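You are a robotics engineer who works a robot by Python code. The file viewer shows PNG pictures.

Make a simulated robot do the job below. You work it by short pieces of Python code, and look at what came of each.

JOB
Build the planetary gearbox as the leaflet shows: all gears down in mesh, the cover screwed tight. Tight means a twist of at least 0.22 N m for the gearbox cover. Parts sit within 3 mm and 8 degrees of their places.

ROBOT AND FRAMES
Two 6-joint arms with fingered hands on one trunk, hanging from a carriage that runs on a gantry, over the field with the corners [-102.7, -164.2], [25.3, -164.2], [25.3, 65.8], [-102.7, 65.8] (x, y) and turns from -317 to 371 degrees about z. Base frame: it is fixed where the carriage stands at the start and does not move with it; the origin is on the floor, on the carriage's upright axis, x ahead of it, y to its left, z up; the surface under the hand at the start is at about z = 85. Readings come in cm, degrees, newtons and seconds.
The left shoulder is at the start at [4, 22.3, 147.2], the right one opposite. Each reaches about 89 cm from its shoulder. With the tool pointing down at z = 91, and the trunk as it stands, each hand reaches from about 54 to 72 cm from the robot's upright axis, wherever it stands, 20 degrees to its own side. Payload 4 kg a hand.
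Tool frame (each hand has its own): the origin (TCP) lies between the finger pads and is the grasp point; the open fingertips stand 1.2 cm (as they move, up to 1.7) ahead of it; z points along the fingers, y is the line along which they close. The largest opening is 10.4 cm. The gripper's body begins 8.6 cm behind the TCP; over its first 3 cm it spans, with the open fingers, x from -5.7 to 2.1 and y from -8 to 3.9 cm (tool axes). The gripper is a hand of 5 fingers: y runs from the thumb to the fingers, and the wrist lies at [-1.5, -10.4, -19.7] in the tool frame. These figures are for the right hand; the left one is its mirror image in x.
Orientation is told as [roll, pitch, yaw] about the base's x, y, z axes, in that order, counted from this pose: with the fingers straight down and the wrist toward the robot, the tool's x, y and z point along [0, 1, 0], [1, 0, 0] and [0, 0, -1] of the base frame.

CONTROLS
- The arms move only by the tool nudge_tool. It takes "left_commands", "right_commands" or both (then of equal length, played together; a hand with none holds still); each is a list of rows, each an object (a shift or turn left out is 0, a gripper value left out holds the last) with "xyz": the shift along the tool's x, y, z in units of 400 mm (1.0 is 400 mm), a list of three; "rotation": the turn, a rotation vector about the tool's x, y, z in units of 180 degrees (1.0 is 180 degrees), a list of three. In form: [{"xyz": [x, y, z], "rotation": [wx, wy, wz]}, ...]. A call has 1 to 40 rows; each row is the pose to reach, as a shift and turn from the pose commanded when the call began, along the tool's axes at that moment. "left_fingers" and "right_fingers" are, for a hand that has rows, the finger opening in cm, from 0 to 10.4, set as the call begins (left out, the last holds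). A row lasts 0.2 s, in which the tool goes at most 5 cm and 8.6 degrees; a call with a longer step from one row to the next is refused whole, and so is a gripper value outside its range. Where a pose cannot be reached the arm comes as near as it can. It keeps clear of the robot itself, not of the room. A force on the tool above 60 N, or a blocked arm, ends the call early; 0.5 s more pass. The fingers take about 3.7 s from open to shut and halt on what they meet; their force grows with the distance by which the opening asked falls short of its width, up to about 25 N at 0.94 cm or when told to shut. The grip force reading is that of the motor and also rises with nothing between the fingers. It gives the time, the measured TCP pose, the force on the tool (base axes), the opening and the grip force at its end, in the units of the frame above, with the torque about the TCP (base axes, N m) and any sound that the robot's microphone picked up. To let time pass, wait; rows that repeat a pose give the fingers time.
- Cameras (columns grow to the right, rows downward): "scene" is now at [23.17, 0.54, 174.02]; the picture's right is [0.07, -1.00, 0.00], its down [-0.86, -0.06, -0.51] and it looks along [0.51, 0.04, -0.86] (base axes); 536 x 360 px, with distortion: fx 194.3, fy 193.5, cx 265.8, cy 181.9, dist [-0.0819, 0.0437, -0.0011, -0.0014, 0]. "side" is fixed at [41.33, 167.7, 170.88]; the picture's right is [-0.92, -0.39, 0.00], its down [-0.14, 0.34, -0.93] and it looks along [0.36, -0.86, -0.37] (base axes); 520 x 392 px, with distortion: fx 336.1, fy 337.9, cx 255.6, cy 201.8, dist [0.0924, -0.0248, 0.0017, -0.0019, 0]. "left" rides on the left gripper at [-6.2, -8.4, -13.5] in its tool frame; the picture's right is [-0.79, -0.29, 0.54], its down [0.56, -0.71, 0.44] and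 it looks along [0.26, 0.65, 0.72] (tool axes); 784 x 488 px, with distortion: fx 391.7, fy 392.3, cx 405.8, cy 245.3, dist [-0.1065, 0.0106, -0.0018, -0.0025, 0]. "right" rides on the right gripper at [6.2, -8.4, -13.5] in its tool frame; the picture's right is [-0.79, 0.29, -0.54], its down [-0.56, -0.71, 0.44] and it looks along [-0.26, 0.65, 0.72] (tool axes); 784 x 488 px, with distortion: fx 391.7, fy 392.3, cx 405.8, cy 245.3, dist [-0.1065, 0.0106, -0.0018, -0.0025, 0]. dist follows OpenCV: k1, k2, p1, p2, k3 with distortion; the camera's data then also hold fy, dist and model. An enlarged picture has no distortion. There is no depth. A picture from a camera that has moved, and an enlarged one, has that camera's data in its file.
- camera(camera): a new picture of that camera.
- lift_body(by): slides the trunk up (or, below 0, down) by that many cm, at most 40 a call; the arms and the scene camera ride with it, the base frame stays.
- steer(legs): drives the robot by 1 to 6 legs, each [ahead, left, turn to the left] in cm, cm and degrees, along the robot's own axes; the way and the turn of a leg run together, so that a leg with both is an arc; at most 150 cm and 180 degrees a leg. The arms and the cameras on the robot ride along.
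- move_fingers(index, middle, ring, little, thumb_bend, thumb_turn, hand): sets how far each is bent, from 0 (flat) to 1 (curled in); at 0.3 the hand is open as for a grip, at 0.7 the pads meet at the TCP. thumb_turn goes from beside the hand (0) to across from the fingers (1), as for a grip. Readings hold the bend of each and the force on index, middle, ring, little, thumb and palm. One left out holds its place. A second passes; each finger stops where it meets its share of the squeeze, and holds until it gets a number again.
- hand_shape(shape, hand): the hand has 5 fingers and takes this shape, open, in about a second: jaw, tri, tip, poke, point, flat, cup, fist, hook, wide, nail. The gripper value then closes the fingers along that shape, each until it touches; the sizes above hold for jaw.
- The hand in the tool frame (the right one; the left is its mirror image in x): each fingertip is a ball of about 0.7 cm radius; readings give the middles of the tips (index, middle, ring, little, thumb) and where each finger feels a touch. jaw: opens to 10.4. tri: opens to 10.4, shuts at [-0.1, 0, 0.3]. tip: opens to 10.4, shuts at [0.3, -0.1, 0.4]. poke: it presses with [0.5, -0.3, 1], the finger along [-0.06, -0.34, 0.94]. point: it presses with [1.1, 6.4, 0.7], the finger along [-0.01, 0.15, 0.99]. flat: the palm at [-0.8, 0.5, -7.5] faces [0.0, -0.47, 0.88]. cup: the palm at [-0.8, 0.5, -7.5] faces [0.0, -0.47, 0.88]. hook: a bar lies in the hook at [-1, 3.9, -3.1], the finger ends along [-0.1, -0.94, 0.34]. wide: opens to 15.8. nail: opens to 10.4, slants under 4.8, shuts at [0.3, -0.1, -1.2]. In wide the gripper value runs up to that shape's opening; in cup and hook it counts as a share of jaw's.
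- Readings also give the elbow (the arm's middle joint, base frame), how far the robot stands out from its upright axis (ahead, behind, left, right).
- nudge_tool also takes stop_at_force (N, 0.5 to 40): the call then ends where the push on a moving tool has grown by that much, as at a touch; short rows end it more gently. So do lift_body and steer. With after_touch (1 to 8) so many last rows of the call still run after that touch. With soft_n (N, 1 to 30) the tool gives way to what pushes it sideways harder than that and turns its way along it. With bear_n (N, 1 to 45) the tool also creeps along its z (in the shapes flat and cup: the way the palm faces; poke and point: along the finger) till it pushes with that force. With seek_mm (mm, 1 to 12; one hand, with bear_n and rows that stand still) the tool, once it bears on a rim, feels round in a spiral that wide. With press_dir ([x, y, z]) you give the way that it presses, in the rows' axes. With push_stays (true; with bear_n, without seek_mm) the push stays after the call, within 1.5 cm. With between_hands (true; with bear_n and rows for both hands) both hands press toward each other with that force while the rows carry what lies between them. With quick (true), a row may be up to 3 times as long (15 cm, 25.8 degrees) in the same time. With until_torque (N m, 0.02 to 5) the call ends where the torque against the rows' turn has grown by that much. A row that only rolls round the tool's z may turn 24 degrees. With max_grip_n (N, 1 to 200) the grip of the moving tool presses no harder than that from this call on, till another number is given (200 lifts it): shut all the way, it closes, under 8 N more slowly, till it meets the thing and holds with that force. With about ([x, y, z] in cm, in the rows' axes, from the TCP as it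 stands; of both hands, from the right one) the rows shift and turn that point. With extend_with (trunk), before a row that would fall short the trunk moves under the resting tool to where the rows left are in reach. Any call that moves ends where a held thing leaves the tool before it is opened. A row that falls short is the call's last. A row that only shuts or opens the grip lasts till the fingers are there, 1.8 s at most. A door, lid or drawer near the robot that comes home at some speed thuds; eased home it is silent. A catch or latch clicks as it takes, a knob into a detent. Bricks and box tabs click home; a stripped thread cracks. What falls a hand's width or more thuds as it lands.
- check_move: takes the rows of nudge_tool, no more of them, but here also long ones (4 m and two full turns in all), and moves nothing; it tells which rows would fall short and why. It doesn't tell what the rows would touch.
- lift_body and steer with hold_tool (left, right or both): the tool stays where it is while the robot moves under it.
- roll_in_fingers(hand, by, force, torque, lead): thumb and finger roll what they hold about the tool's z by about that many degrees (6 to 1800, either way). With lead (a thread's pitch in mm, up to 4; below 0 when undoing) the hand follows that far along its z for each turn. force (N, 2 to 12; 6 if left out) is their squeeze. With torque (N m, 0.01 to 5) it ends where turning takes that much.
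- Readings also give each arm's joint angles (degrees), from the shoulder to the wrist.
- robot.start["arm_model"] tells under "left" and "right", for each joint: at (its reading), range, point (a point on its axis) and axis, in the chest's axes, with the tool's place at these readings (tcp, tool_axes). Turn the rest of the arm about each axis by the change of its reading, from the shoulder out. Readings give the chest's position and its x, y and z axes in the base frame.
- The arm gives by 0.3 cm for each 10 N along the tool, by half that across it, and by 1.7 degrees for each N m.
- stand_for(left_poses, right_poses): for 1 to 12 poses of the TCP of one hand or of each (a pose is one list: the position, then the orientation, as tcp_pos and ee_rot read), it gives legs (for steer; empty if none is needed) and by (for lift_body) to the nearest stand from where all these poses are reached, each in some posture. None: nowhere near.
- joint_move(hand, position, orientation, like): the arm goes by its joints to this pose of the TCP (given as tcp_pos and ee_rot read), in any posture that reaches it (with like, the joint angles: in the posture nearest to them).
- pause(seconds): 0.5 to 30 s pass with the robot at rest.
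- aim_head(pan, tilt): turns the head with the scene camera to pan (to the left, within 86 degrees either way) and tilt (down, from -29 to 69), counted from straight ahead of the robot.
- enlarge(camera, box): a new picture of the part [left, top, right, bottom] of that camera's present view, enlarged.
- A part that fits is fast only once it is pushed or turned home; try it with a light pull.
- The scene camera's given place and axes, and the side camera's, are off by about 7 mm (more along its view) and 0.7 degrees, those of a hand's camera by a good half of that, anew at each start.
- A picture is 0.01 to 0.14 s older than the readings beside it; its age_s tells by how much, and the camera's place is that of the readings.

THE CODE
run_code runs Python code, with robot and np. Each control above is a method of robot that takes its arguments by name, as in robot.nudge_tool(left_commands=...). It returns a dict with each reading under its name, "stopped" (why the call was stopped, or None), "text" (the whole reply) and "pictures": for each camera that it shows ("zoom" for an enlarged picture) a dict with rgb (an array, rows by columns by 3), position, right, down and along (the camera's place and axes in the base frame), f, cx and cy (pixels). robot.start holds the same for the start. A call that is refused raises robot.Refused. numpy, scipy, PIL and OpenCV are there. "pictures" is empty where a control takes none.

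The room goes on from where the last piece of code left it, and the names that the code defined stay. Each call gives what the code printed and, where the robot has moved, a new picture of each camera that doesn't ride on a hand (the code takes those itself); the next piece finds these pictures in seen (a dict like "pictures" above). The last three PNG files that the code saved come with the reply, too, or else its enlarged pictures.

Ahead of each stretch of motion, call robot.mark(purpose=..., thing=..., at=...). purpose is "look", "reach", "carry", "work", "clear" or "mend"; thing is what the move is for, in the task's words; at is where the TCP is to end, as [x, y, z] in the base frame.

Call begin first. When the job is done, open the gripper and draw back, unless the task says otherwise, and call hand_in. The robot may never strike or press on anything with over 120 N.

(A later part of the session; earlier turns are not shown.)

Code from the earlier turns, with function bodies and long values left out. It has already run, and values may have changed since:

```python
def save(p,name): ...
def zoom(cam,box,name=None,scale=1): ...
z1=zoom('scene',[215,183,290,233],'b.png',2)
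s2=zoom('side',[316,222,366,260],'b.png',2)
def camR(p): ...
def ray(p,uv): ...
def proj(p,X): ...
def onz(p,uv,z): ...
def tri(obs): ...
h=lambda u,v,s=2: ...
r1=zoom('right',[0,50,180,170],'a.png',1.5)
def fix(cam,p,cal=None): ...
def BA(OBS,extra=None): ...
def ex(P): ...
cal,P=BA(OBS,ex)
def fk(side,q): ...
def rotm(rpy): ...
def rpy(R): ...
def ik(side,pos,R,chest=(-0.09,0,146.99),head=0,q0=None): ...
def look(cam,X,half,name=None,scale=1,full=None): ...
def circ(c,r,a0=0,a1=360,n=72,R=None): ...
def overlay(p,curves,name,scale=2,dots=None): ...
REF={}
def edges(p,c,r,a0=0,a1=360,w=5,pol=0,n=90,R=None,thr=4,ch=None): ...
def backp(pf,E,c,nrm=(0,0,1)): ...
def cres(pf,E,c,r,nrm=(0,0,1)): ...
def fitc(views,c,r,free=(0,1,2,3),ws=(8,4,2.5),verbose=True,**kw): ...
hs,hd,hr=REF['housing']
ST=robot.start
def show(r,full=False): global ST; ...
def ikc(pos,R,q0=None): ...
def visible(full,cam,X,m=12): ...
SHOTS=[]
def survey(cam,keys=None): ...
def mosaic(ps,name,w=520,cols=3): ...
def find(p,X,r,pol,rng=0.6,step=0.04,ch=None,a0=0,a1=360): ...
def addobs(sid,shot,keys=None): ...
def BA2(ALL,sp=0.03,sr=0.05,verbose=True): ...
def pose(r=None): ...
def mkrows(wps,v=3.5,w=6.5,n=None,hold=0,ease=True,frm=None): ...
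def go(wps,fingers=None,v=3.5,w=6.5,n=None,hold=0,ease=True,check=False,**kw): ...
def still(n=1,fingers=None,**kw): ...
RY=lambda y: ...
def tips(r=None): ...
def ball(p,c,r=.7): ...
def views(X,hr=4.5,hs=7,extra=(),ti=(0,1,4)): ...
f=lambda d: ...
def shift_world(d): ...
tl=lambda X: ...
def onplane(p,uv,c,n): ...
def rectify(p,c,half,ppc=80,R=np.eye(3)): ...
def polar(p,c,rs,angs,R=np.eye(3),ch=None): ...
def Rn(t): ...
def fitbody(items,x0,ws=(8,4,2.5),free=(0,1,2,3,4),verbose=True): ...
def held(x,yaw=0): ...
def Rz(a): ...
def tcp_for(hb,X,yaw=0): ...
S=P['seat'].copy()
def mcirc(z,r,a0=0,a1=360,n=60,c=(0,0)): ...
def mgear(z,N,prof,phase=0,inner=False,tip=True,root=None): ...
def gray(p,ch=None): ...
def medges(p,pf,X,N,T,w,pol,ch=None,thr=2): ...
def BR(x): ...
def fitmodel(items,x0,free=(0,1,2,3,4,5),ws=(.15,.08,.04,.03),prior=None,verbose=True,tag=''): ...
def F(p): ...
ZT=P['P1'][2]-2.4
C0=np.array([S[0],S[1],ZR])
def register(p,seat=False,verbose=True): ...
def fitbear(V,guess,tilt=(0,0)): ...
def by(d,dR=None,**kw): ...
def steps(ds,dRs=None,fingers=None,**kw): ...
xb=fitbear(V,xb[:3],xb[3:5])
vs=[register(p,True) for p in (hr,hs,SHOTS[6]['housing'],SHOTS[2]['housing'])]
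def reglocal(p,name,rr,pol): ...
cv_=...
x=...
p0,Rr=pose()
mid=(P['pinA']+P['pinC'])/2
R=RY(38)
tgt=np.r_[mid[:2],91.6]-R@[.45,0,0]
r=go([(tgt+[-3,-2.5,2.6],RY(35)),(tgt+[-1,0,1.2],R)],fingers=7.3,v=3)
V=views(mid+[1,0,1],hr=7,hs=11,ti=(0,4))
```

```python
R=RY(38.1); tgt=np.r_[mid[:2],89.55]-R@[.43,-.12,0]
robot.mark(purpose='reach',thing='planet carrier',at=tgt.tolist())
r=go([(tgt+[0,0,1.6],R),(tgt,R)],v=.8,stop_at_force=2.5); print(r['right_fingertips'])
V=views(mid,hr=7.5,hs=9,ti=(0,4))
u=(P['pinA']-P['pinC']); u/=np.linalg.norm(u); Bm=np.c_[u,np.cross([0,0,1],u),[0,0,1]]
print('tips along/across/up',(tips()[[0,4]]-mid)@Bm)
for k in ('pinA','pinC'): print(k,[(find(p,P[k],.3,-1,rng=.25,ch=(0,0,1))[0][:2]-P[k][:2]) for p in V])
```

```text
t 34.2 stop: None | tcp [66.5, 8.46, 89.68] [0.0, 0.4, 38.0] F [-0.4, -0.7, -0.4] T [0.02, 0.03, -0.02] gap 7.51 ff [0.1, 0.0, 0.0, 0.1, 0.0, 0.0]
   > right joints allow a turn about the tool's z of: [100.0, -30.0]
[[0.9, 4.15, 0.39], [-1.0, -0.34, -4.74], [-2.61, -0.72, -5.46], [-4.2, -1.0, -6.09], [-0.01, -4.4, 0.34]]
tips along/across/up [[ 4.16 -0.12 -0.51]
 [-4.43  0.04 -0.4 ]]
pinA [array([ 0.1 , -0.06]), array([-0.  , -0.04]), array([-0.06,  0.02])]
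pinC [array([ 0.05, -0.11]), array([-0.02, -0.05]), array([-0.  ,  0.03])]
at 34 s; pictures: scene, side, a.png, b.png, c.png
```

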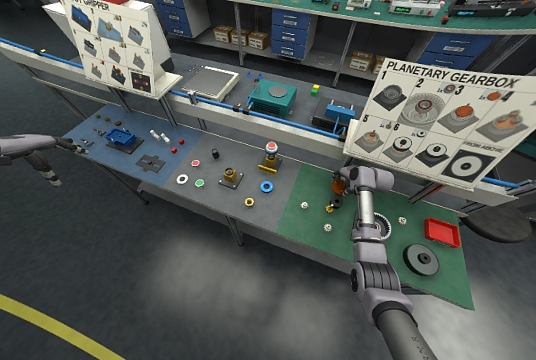

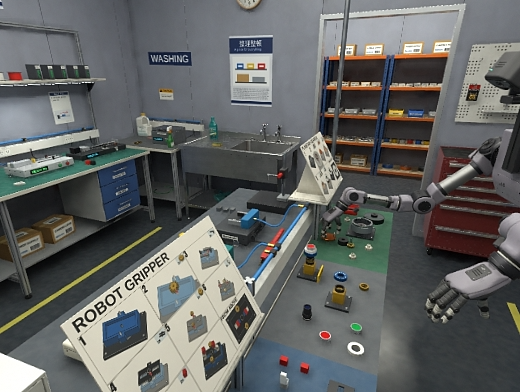

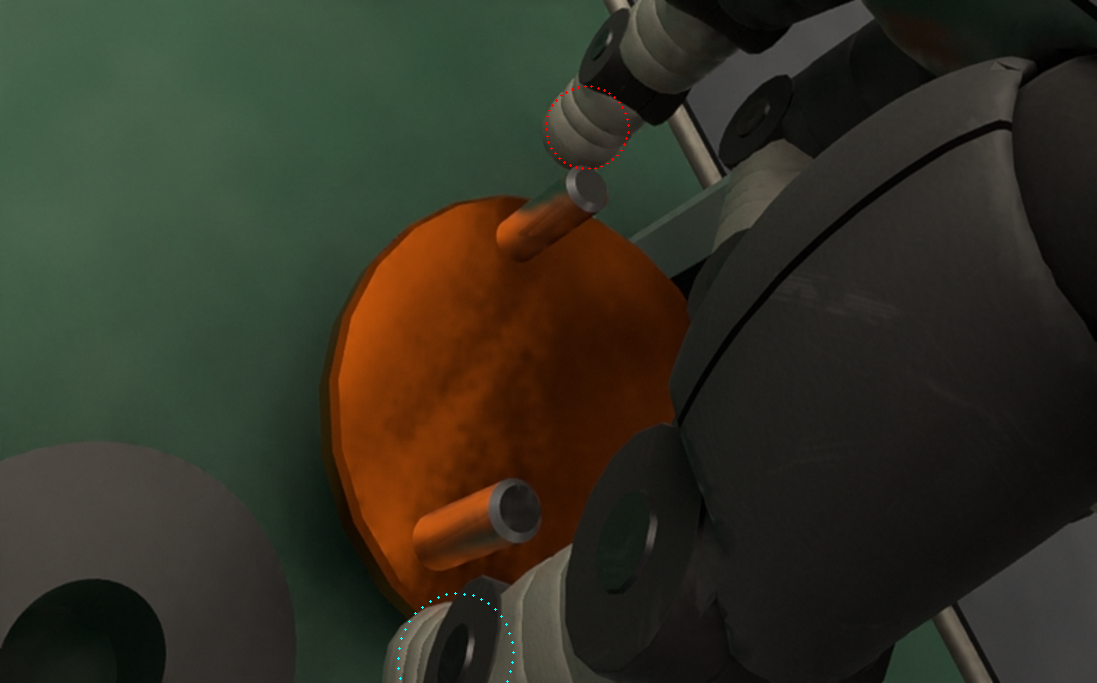

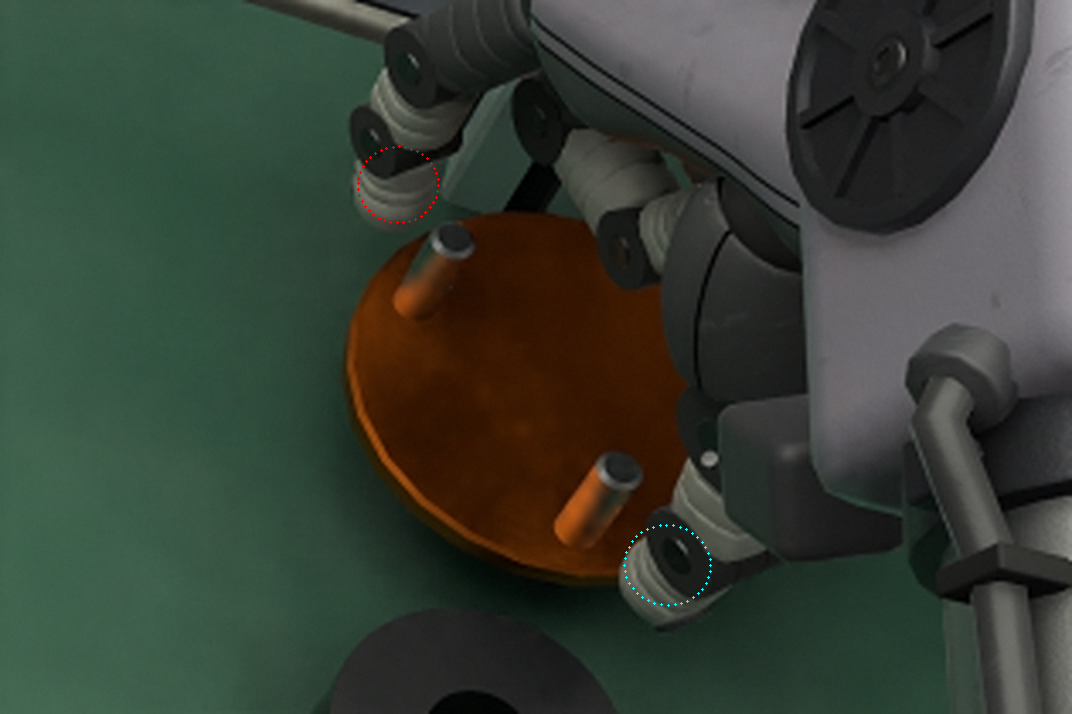

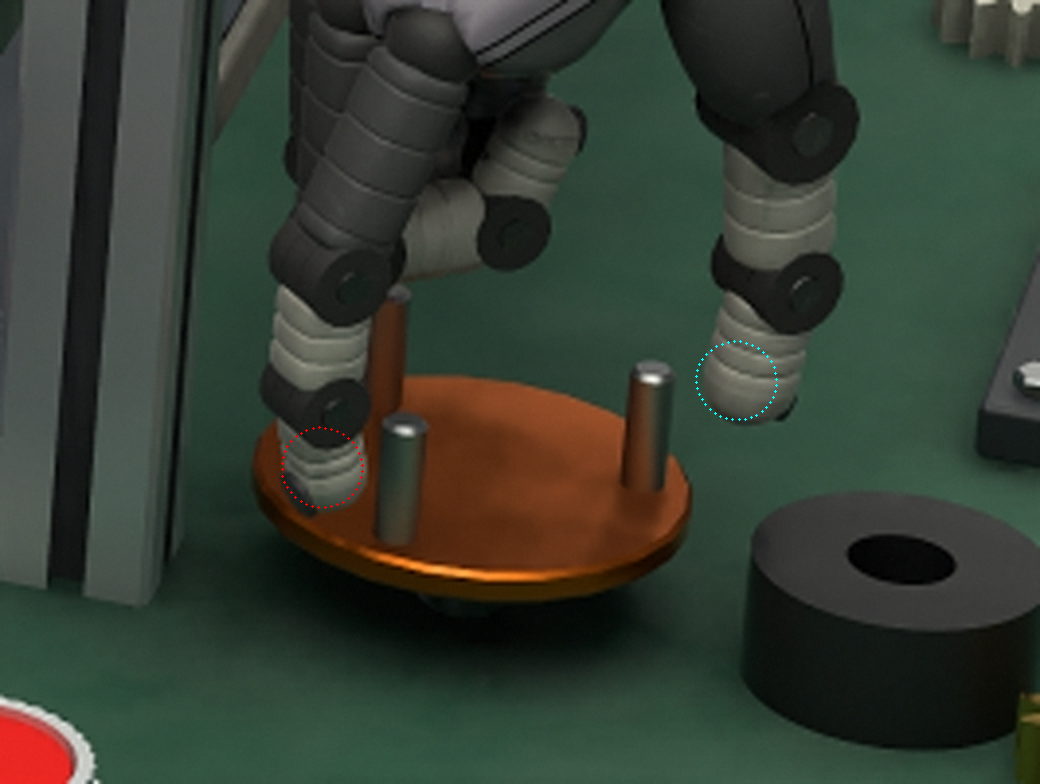

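```python
d=Bm@[.15,.04,-.15]
robot.mark(purpose='reach',thing='planet carrier',at=(pose()[0]+d).tolist())
r=steps([d],fingers=6.8)
r=still(1,fingers=0,max_grip_n=16); print(r['right_fingertips'],r['right_grasp_force'])
V=views(mid-[0,0,1],hr=7.5,hs=9,ti=())
PINS=[3*Rz(a)[:,0] for a in (0,-120,120)]   # A,B,C in the carrier's frame, origin at pin-top level
ORG=(1,0,-1); BLU=(0,0,1)
def msil(p,x,c,r,z0,z1,n=8):
    """silhouette lines of an upright cylinder of a body at pose x"""
    v=BR(x).T@(F(p)['position']-x[:3])-np.array([c[0],c[1],0]); D=np.hypot(*v[:2]); a=np.degrees(np.arctan2(v[1],v[0])); b=np.degrees(np.arccos(r/D))
    N=np.array([Rz(a+s*b)[:,0] for s in (1,-1) for z in range(n)]); X=N*r+[c[0],c[1],0]; X[:,2]=np.tile(np.linspace(z0,z1,n),2)
    return X,N,np.tile([0,0,1.],(2*n,1))
def vaz(p,x):
    v=BR(x).T@(x[:3]-F(p)['position']); return np.degrees(np.arctan2(v[1],v[0]))
def fitcar(V,x,ws=(.2,.12,.06,.03),free=(0,1,2,3,4,5)):
    x=np.array(x,float); it=[]
    for p in V:
        az=vaz(p,x); it+=[(p,mcirc(-2.28,3.8,az-75,az+75),-1,(1,-1,0))]
        ms=[mcirc(-.07,.39,az-80,az+80,n=12,c=c) for c in PINS]; it+=[(p,tuple(np.concatenate([m[i] for m in ms]) for i in range(2)),0,None)]
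        ms=[msil(p,x,c,.4,-1.9,-.2) for c in PINS]; it+=[(p,tuple(np.concatenate([m[i] for m in ms]) for i in range(3)),0,None)]
    return fitmodel(it,x,free=free,ws=ws,tag='carrier')
def carcurves(x):
    R=BR(x); return [circ(x[:3]+R@[0,0,-2.28],3.8,R=R),np.concatenate([circ(x[:3]+R@c,.3,R=R,n=16) for c in PINS]),circ(x[:3]+R@[0,0,-4.7],.85,R=R,n=30)]
cc=np.mean([P['pinA'],P['pinB'],P['pinC']],0); a0=np.degrees(np.arctan2(*(P['pinA']-cc)[1::-1]))
xc0=fitcar(cv_,[*cc,0,0,a0]); print(cc,a0)
xc=fitcar(V,[*cc,0,0,a0])
for p,n in zip(V,'abc'): overlay(p,carcurves(xc),n+'.png',1.4 if n=='a' else 2)
```

```text
t 34.9 stop: None | tcp [66.37, 8.56, 89.38] [0.0, 0.4, 38.1] F [0.2, -0.2, 0.6] T [-0.01, -0.04, 0.01] gap 6.92 ff [0.1, 0.1, 0.0, 0.0, 0.0, 0.0]
   > right joints allow a turn about the tool's z of: [90.0, -30.0]
t 36.4 stop: None | tcp [66.37, 8.56, 89.4] [0.0, 0.3, 38.0] F [-0.1, -0.3, 0.6] T [0.01, 0.02, 0.0] gap 3.24 ff [0.1, 0.1, 0.1, 0.1, 0.0, 0.0]
   > right_mean force: [0.1, 0.03, 0.17]
   > right joints allow a turn about the tool's z of: [90.0, -30.0]
[[0.65, 0.72, -0.21], [-0.94, -0.32, -5.3], [-2.58, -0.72, -6.09], [-4.18, -0.98, -6.52], [0.05, -1.54, 0.01]] 16.6
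   carrier [67.173, 7.782, 89.904, -0.17, -0.791, 75.077] ['22/60:0.67', '11/36:0.71', '25/48:0.34', '47/60:0.28', '5/36:0.70', '2/48:0.83', '1/60:0.97', '0/36:9.00', '7/48:0.42', '0/60:9.00', '5/36:0.54', '26/48:0.25', '2/60:0.98', '8/36:0.60', '34/48:0.24', '28/60:0.32', '3/36:0.15', '14/48:0.78', '14/60:0.71', '18/36:0.52', '19/48:0.65']
[67.25  7.8  89.77] 75.09734576096895
   carrier [67.246, 7.798, 89.794, 3.825, 1.955, 74.211] ['0/60:9.00', '3/36:0.27', '3/48:0.14', '0/60:9.00', '6/36:0.66', '3/48:0.18', '2/60:0.11', '7/36:0.41', '10/48:0.45']
at 37 s; pictures: scene, side, a.png, b.png, c.png
```

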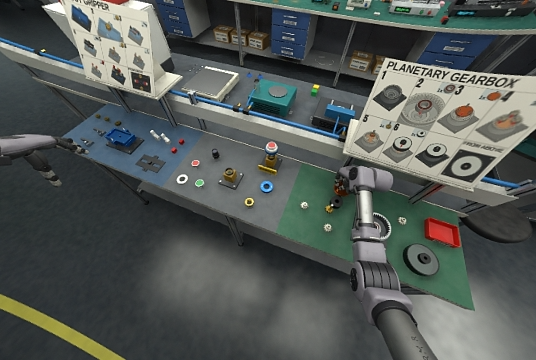

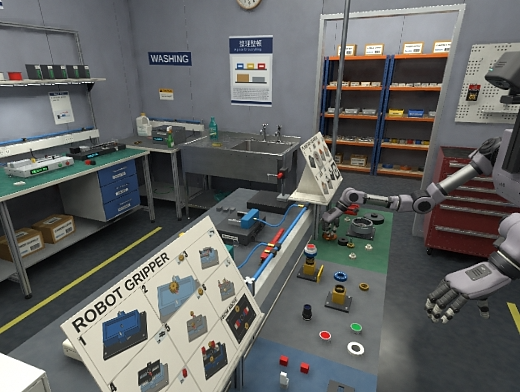

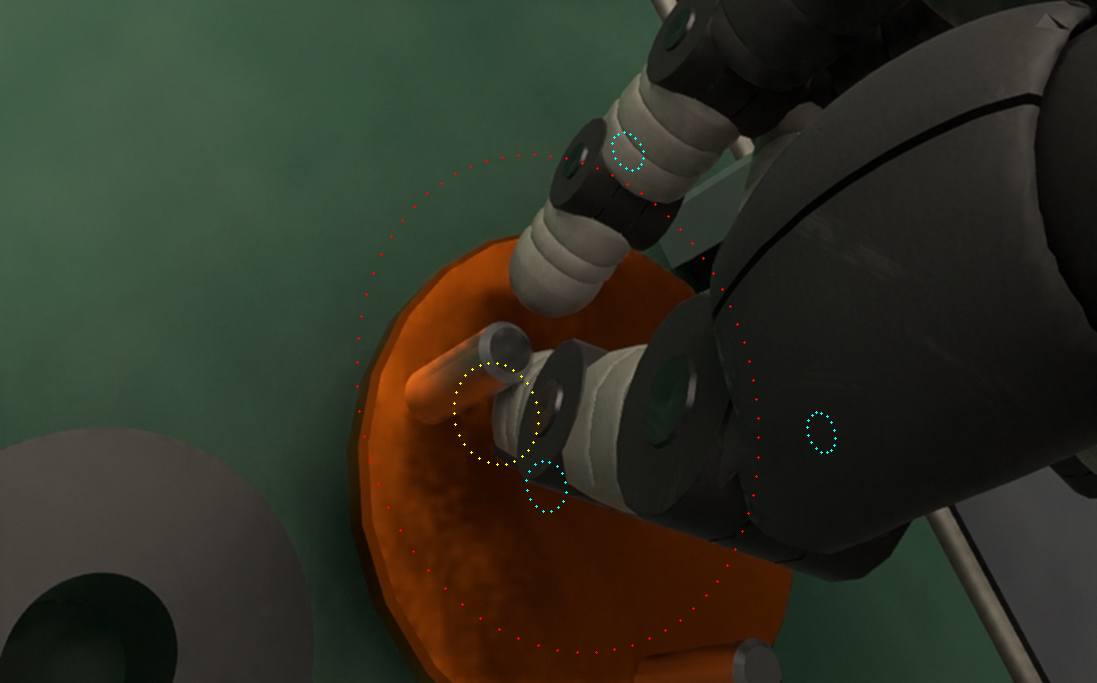

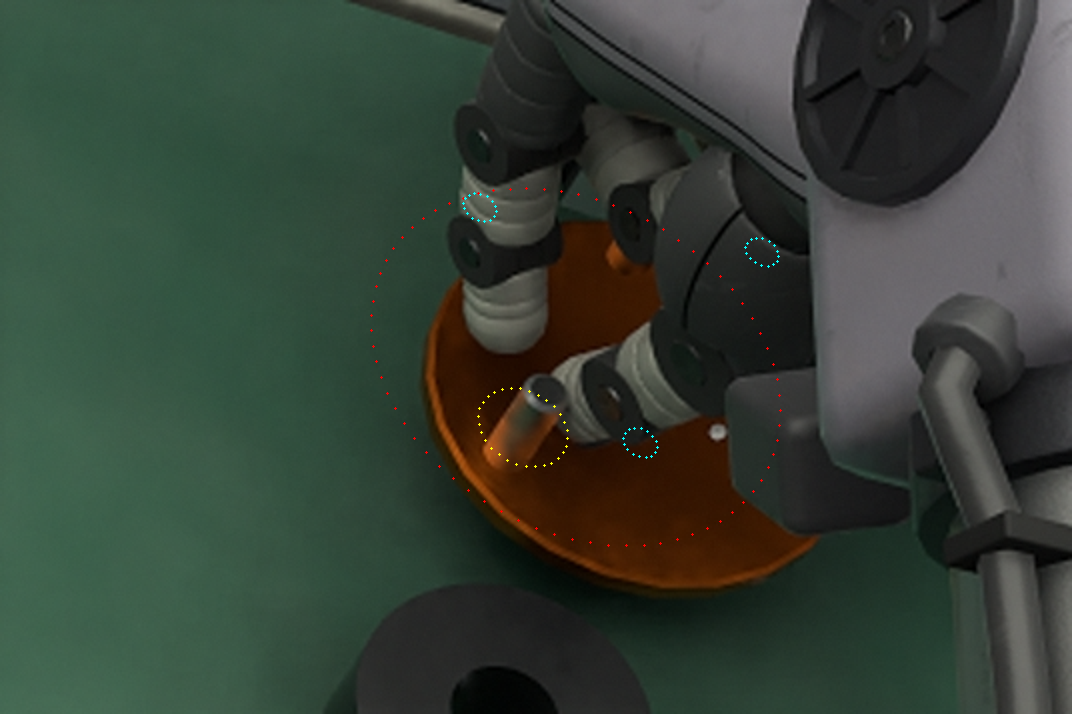

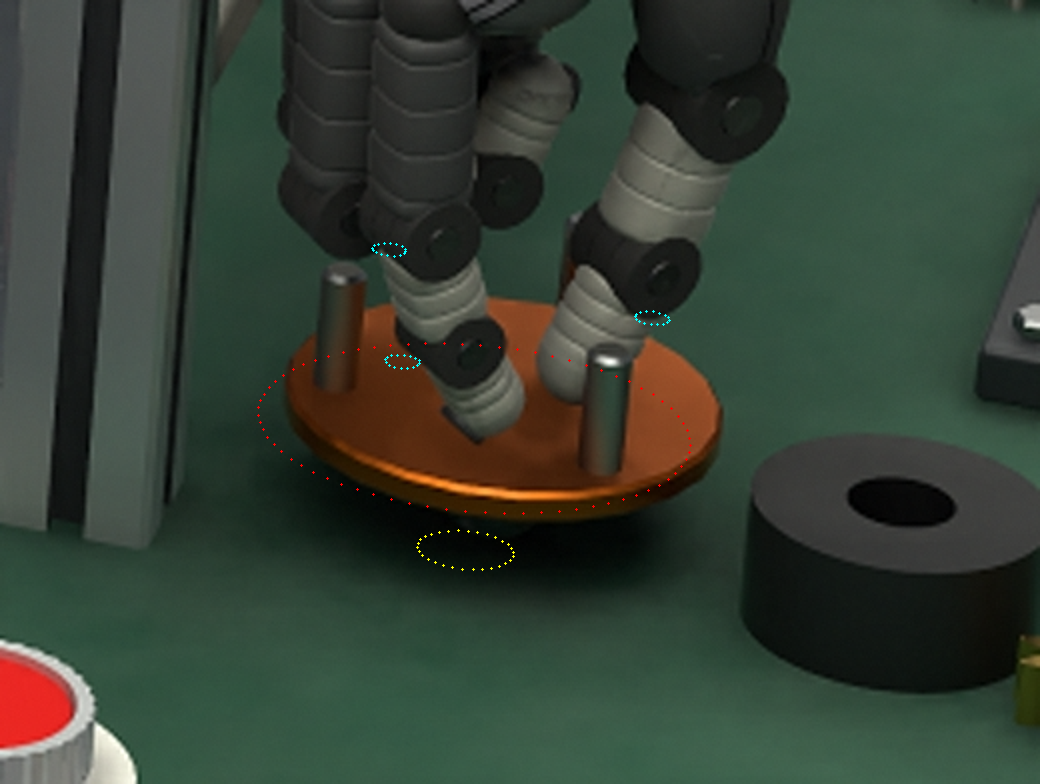

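```python
V=views(np.array([66.8,6.5,88.3]),hr=8,hs=9,ti=())
```

```text
at 37 s; pictures: a.png, b.png, c.png
```

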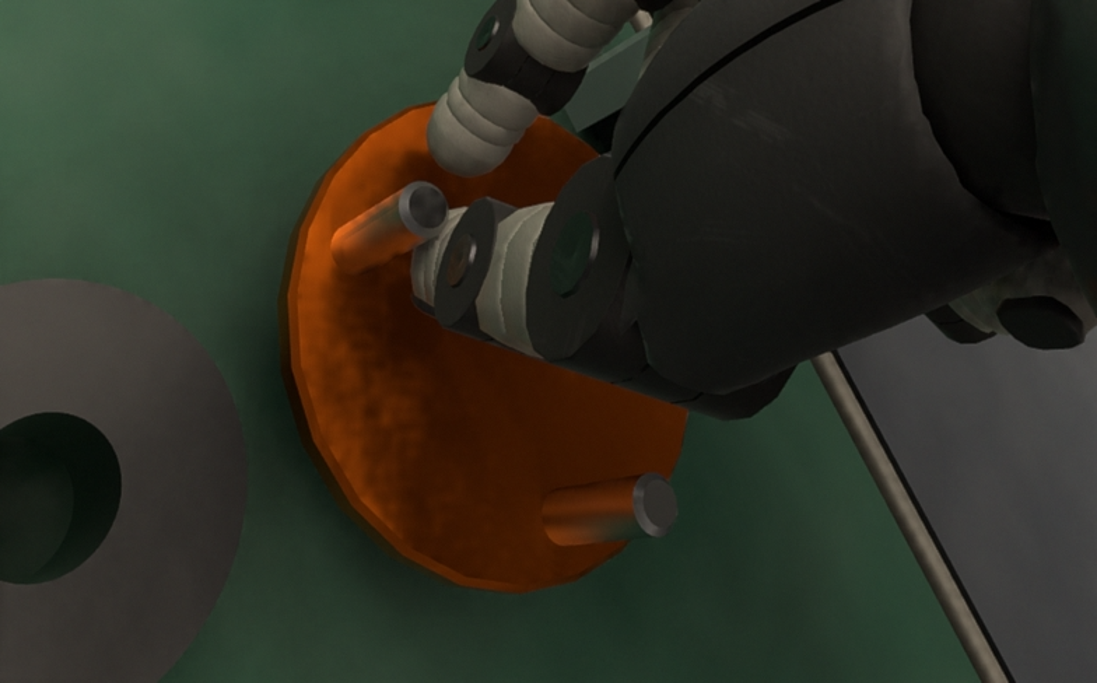

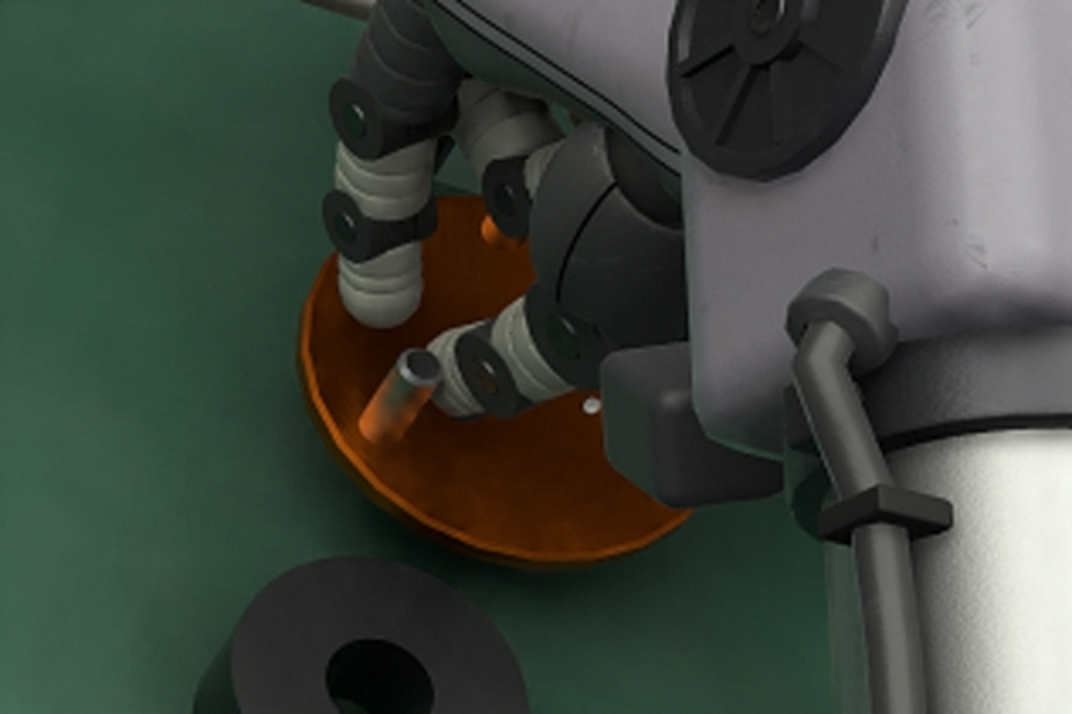

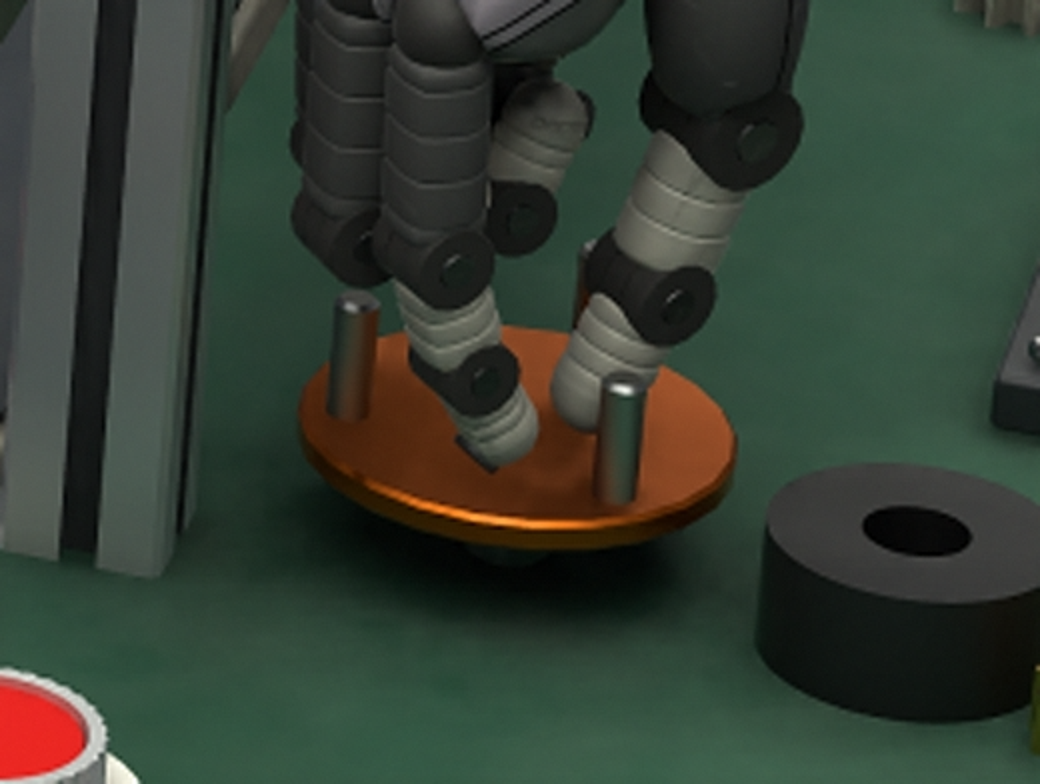

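```python
pa,e=tri([(F(V[0]),h(427,208,1.4)),(F(V[1]),h(420,365)),(F(V[2]),h(623,385))]); print(pa,e)
pb=onz(F(V[2]),h(357,299),pa[2]); pc=onz(F(V[0]),h(658,505,1.4),pa[2]); print(pb,pc)
cc=(pa+pb+pc)/3; a0=np.degrees(np.arctan2(*(pa-cc)[1::-1])); print(cc,a0)
for p in V:
    p['shift']=np.zeros(3); x=fitmodel([(p,mcirc(0,.94),1,None),(p,mcirc(0,2.6,vaz(p,np.r_[P['stand'],0,0,0])-70,vaz(p,np.r_[P['stand'],0,0,0])+70),0,(1,-1,0))],[*P['stand'],0,0,0],free=(0,1,2),prior=[.03]*6); p['shift']=P['stand']-x[:3]
xc=fitcar(V,[*cc,0,0,a0],free=(0,1,2,5))
xc2=fitcar(V,xc)
for p,n in zip(V,'abc'): overlay(p,carcurves(xc),n+'.png',1.4 if n=='a' else 2)
```

```text
[64.78  8.78 89.79] [0.05, 0.04, 0.02]
[69.84  7.25 89.79] [66.09  3.69 89.79]
[66.91  6.57 89.79] 133.875715588617
    [59.476, 7.725, 87.467, 0.0, 0.0, 0.0] ['39/60:0.18', '60/60:0.12']
    [59.615, 7.769, 87.431, 0.0, 0.0, 0.0] ['40/60:0.13', '55/60:0.13']
    [59.625, 7.774, 87.463, 0.0, 0.0, 0.0] ['60/60:0.12', '51/60:0.10']
   carrier [66.916, 6.715, 89.927, 0.0, 0.0, 135.288] ['18/60:0.39', '6/36:0.79', '21/48:0.17', '3/60:0.78', '12/36:0.40', '18/48:0.30', '33/60:0.18', '15/36:0.39', '38/48:0.26']
   carrier [66.919, 6.708, 89.937, 0.205, 0.141, 135.26] ['14/60:0.23', '13/36:0.22', '21/48:0.22', '3/60:0.73', '6/36:0.82', '19/48:0.28', '31/60:0.22', '21/36:0.38', '38/48:0.30']
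at 37 s; pictures: a.png, b.png, c.png
```

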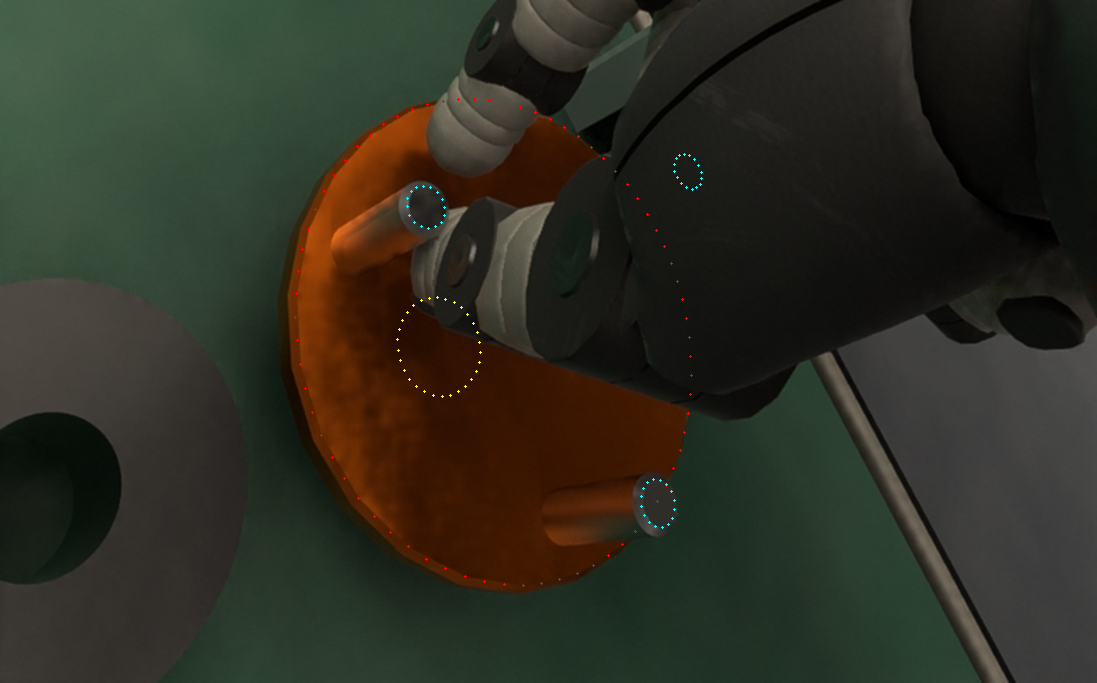

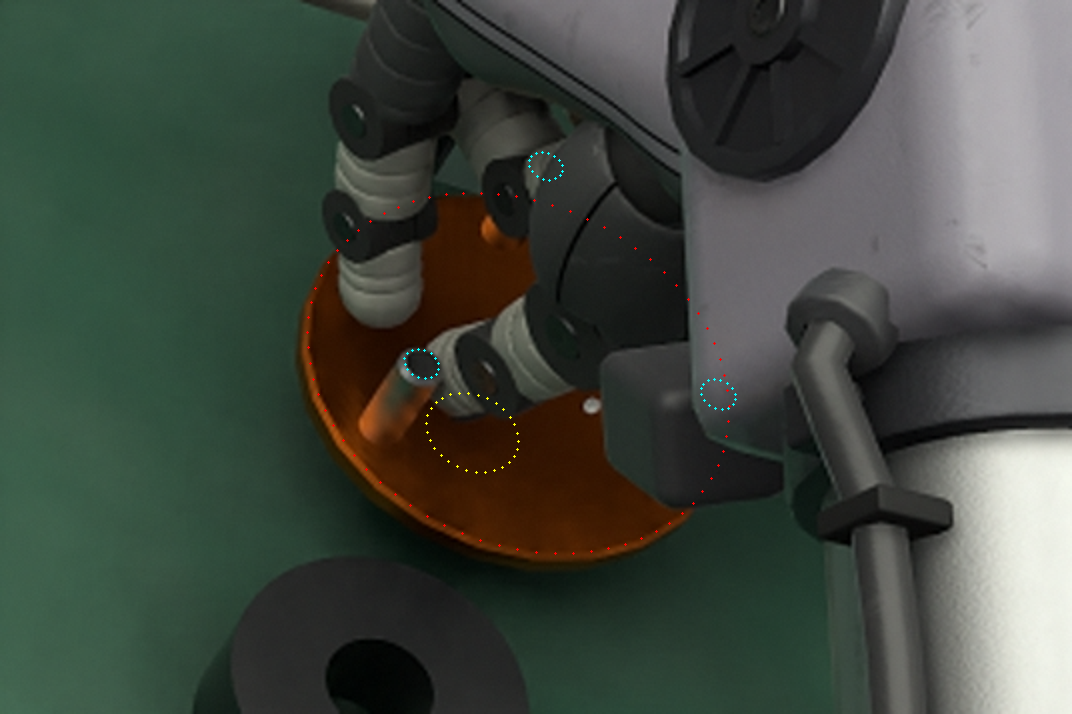

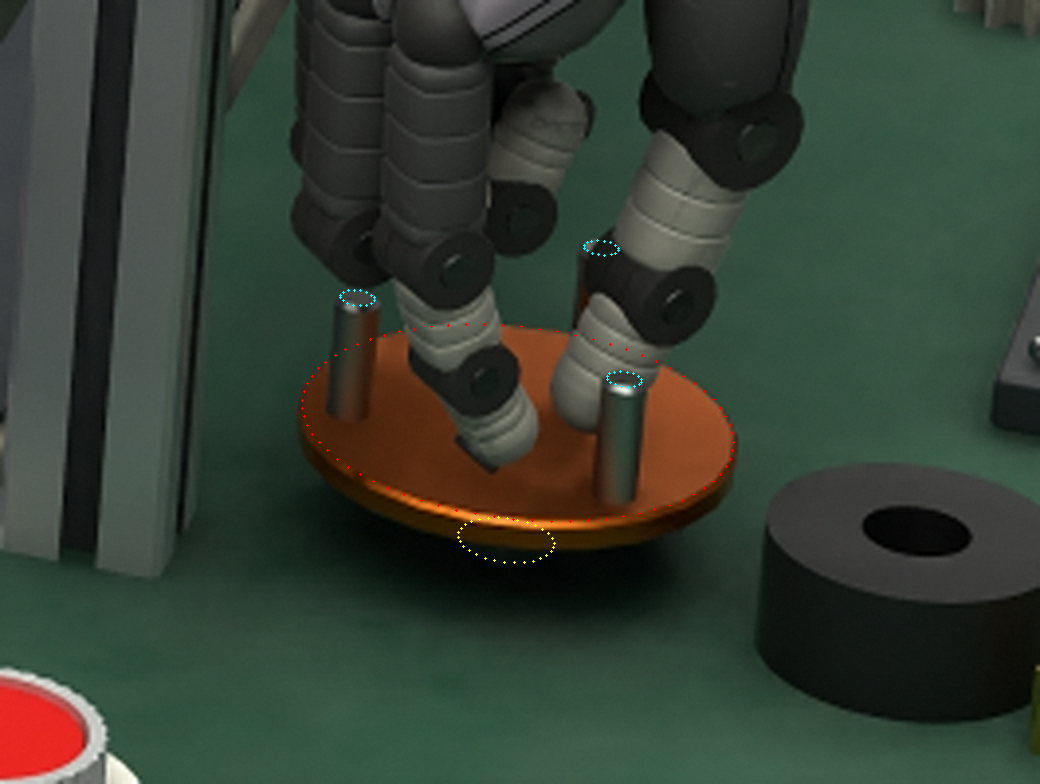

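```python
GR=(1,-1,0)
fitc([(p,dict(a0=vaz(p,xc)+xc[5]-75,a1=vaz(p,xc)+xc[5]+75)) for p in V],xc[:3]-[0,0,2.35],3.83,pol=-1,ch=GR,thr=2,ws=(5,3))
fitc([(p,dict(a0=vaz(p,xc)+xc[5]+105,a1=vaz(p,xc)+xc[5]+255)) for p in V],xc[:3]-[0,0,2.7],3.83,pol=-1,ch=GR,thr=2,ws=(5,3),free=(2,3))
Vc0=V
pin=xc[:3]+BR(xc)@PINS[0]; pin[2]=89.83; print(pin)
R=RY(43); tgt=np.r_[pin[:2],pin[2]-0.5]-R@[-.15,.02,0]
p0,Rr=pose()
robot.mark(purpose='mend',thing='planet carrier',at=(tgt+[0,0,2.6]).tolist())
r=go([(p0+[0,0,1.8],None),(tgt+[0,0,2.6],R)],v=1.2)
if r['stopped']: r=go([(tgt+[0,0,2.6],R)],v=1.2) if pose()[0][2]>91 else r
if pose()[0][2]>91.3:
    r=show(robot.hand_shape(shape='tri',hand='right'))
    robot.mark(purpose='mend',thing='planet carrier',at=tgt.tolist())
    r=go([(tgt,R)],fingers=2.0,n=12,stop_at_force=2.5); print(r['right_fingertips'])
V=views(pin-[0,0,1],hr=6,hs=8)
```

```text
fit [66.916, 6.711, 87.648, 3.79] n [26, 9, 52] med 0.21
  fit [66.916, 6.715, 87.547, 3.883] n [90, 90, 90] med 0.22
[64.78  8.83 89.83]
t 37.7 stop: stopped in row 1 (right hand): the held thing left the tool; the commanded pose is now the measured one | tcp [66.46, 8.76, 89.66] [-0.1, 0.3, 38.0] F [0.4, 0.4, -0.5] T [-0.02, 0.01, 0.03] gap 0.0 ff [0.0, 0.1, 0.1, 0.0, 0.0, 0.0]
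   > right joints allow a turn about the tool's z of: [100.0, -30.0]
   > stopped in row 1 (right hand): the held thing left the tool; the commanded pose is now the measured one
at 38 s; pictures: scene, side, a.png, b.png, c.png
```

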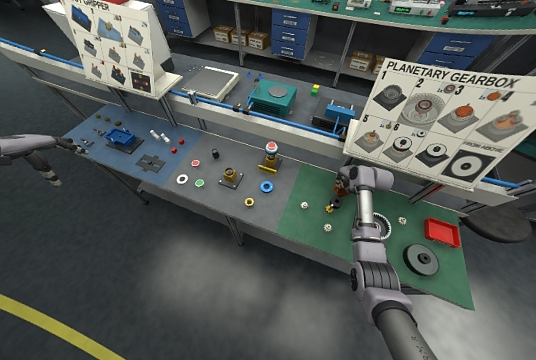

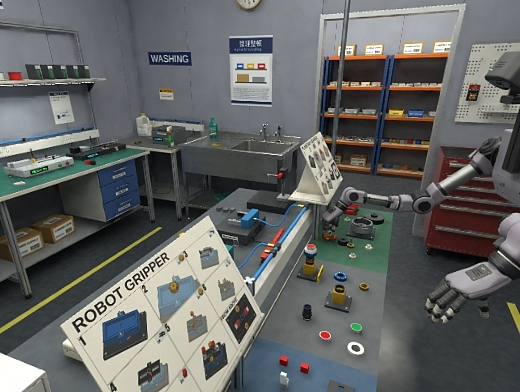

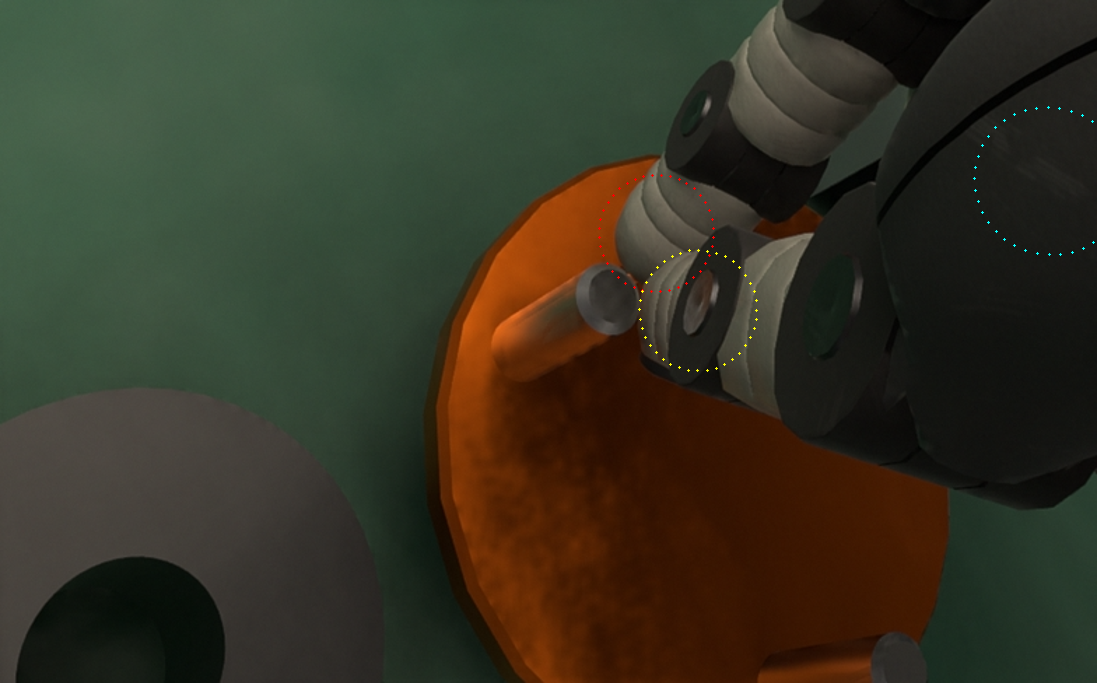

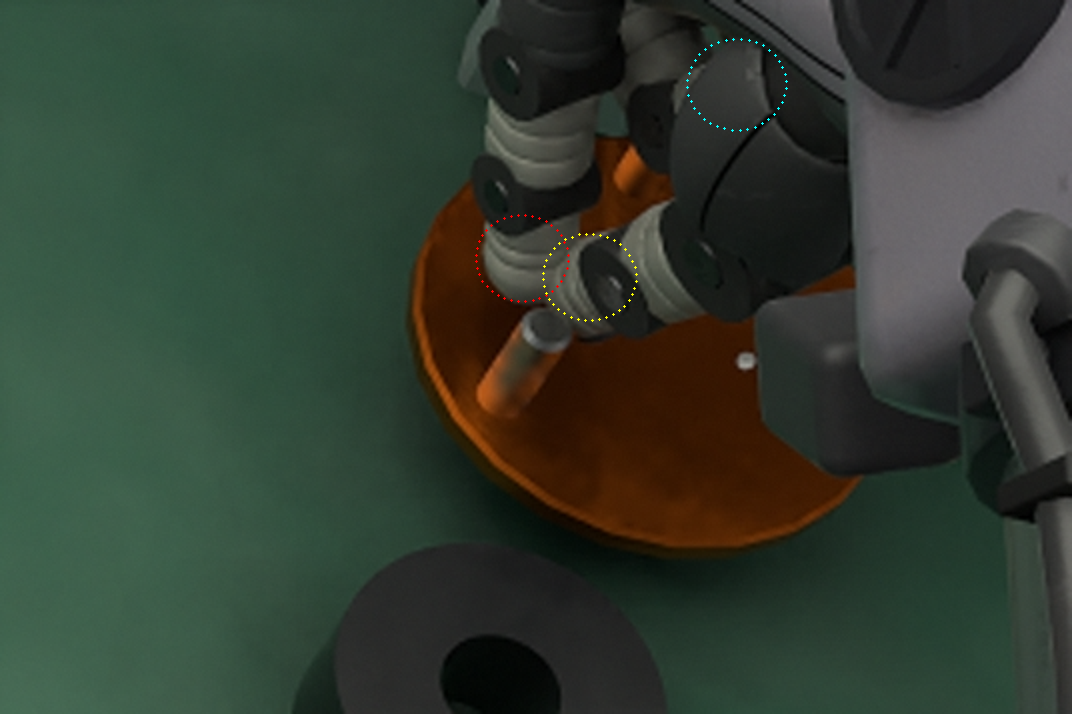

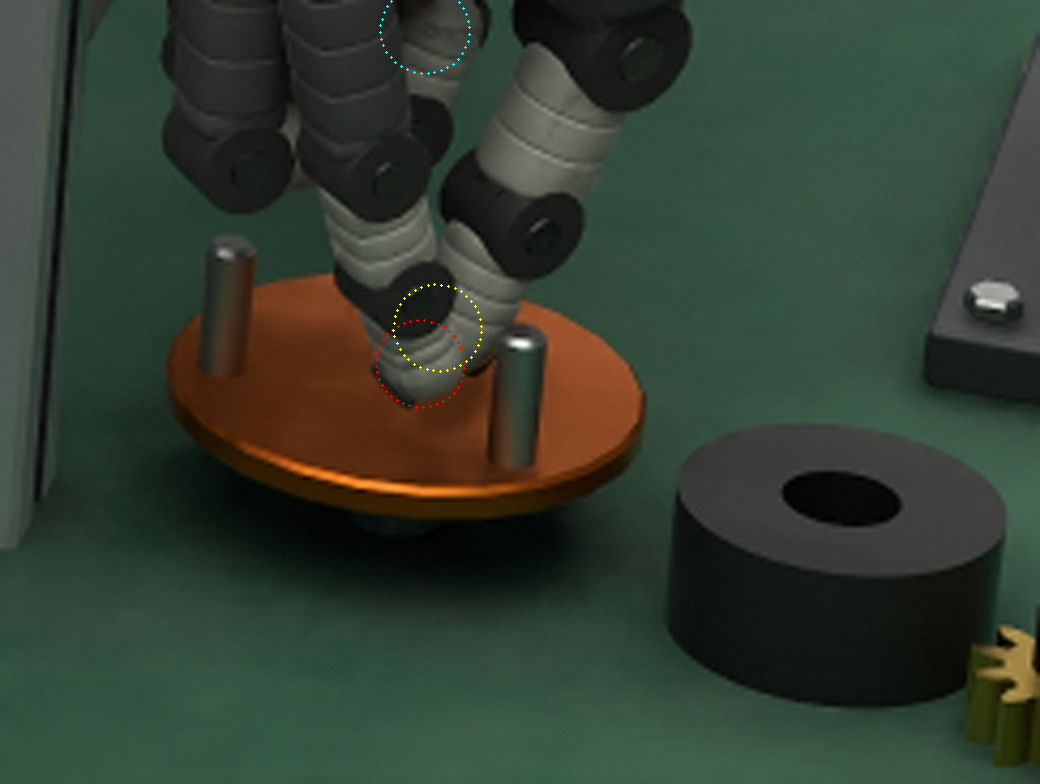

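```python
print(ST['right_fingertips'])
p0,Rr=pose()
robot.mark(purpose='mend',thing='planet carrier',at=(tgt+[0,0,2.6]).tolist())
r=go([(p0+[0,0,1.6],None),(tgt+[0,0,2.6],R)],v=1.2)
if pose()[0][2]>91.5:
    r=show(robot.hand_shape(shape='tri',hand='right'))
    robot.mark(purpose='reach',thing='planet carrier',at=tgt.tolist())
    r=go([(tgt,R)],fingers=2.0,n=12,stop_at_force=2.5); print(r['right_fingertips'])
V=views(pin-[0,0,1],hr=6,hs=8)
p0,Rr=pose(); print('pin in tool',tl(pin))
```

```text
[[0.55, 0.2, 0.37], [-1.02, -0.22, -4.84], [-2.46, -0.67, -5.7], [-4.2, -0.99, -6.33], [-0.24, -0.49, 0.21]]
t 39.2 stop: None | tcp [64.73, 8.82, 91.97] [-0.2, 0.1, 42.7] F [-0.7, -0.4, -0.7] T [-0.02, -0.01, 0.01] gap 0.0 ff [0.1, 0.0, 0.0, 0.0, 0.1, 0.0]
   > right joints allow a turn about the tool's z of: [120.0, -40.0]
t 40.1 stop: None | tcp [64.71, 8.82, 91.96] [-0.1, 0.1, 42.7] F [0.4, 0.2, 0.2] T [-0.01, -0.01, -0.03] gap 9.51 ff [0.0, 0.0, 0.0, 0.1, 0.0, 0.0]
t 43.0 stop: None | tcp [64.44, 8.89, 89.2] [0.0, 0.2, 43.3] F [-0.1, 0.5, 0.5] T [0.02, -0.01, 0.0] gap 2.16 ff [0.0, 0.0, 0.0, 0.0, 0.0, 0.0]
   > right joints allow a turn about the tool's z of: [110.0, -40.0]
[[0.74, 1.71, 0.35], [-1.01, 1.63, 0.45], [-2.59, -0.75, -5.54], [-4.2, -1.03, -6.21], [-0.09, -1.74, 0.27]]
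pin in tool [-0.28  0.2  -0.63]
at 43 s; pictures: scene, side, a.png, b.png, c.png
```

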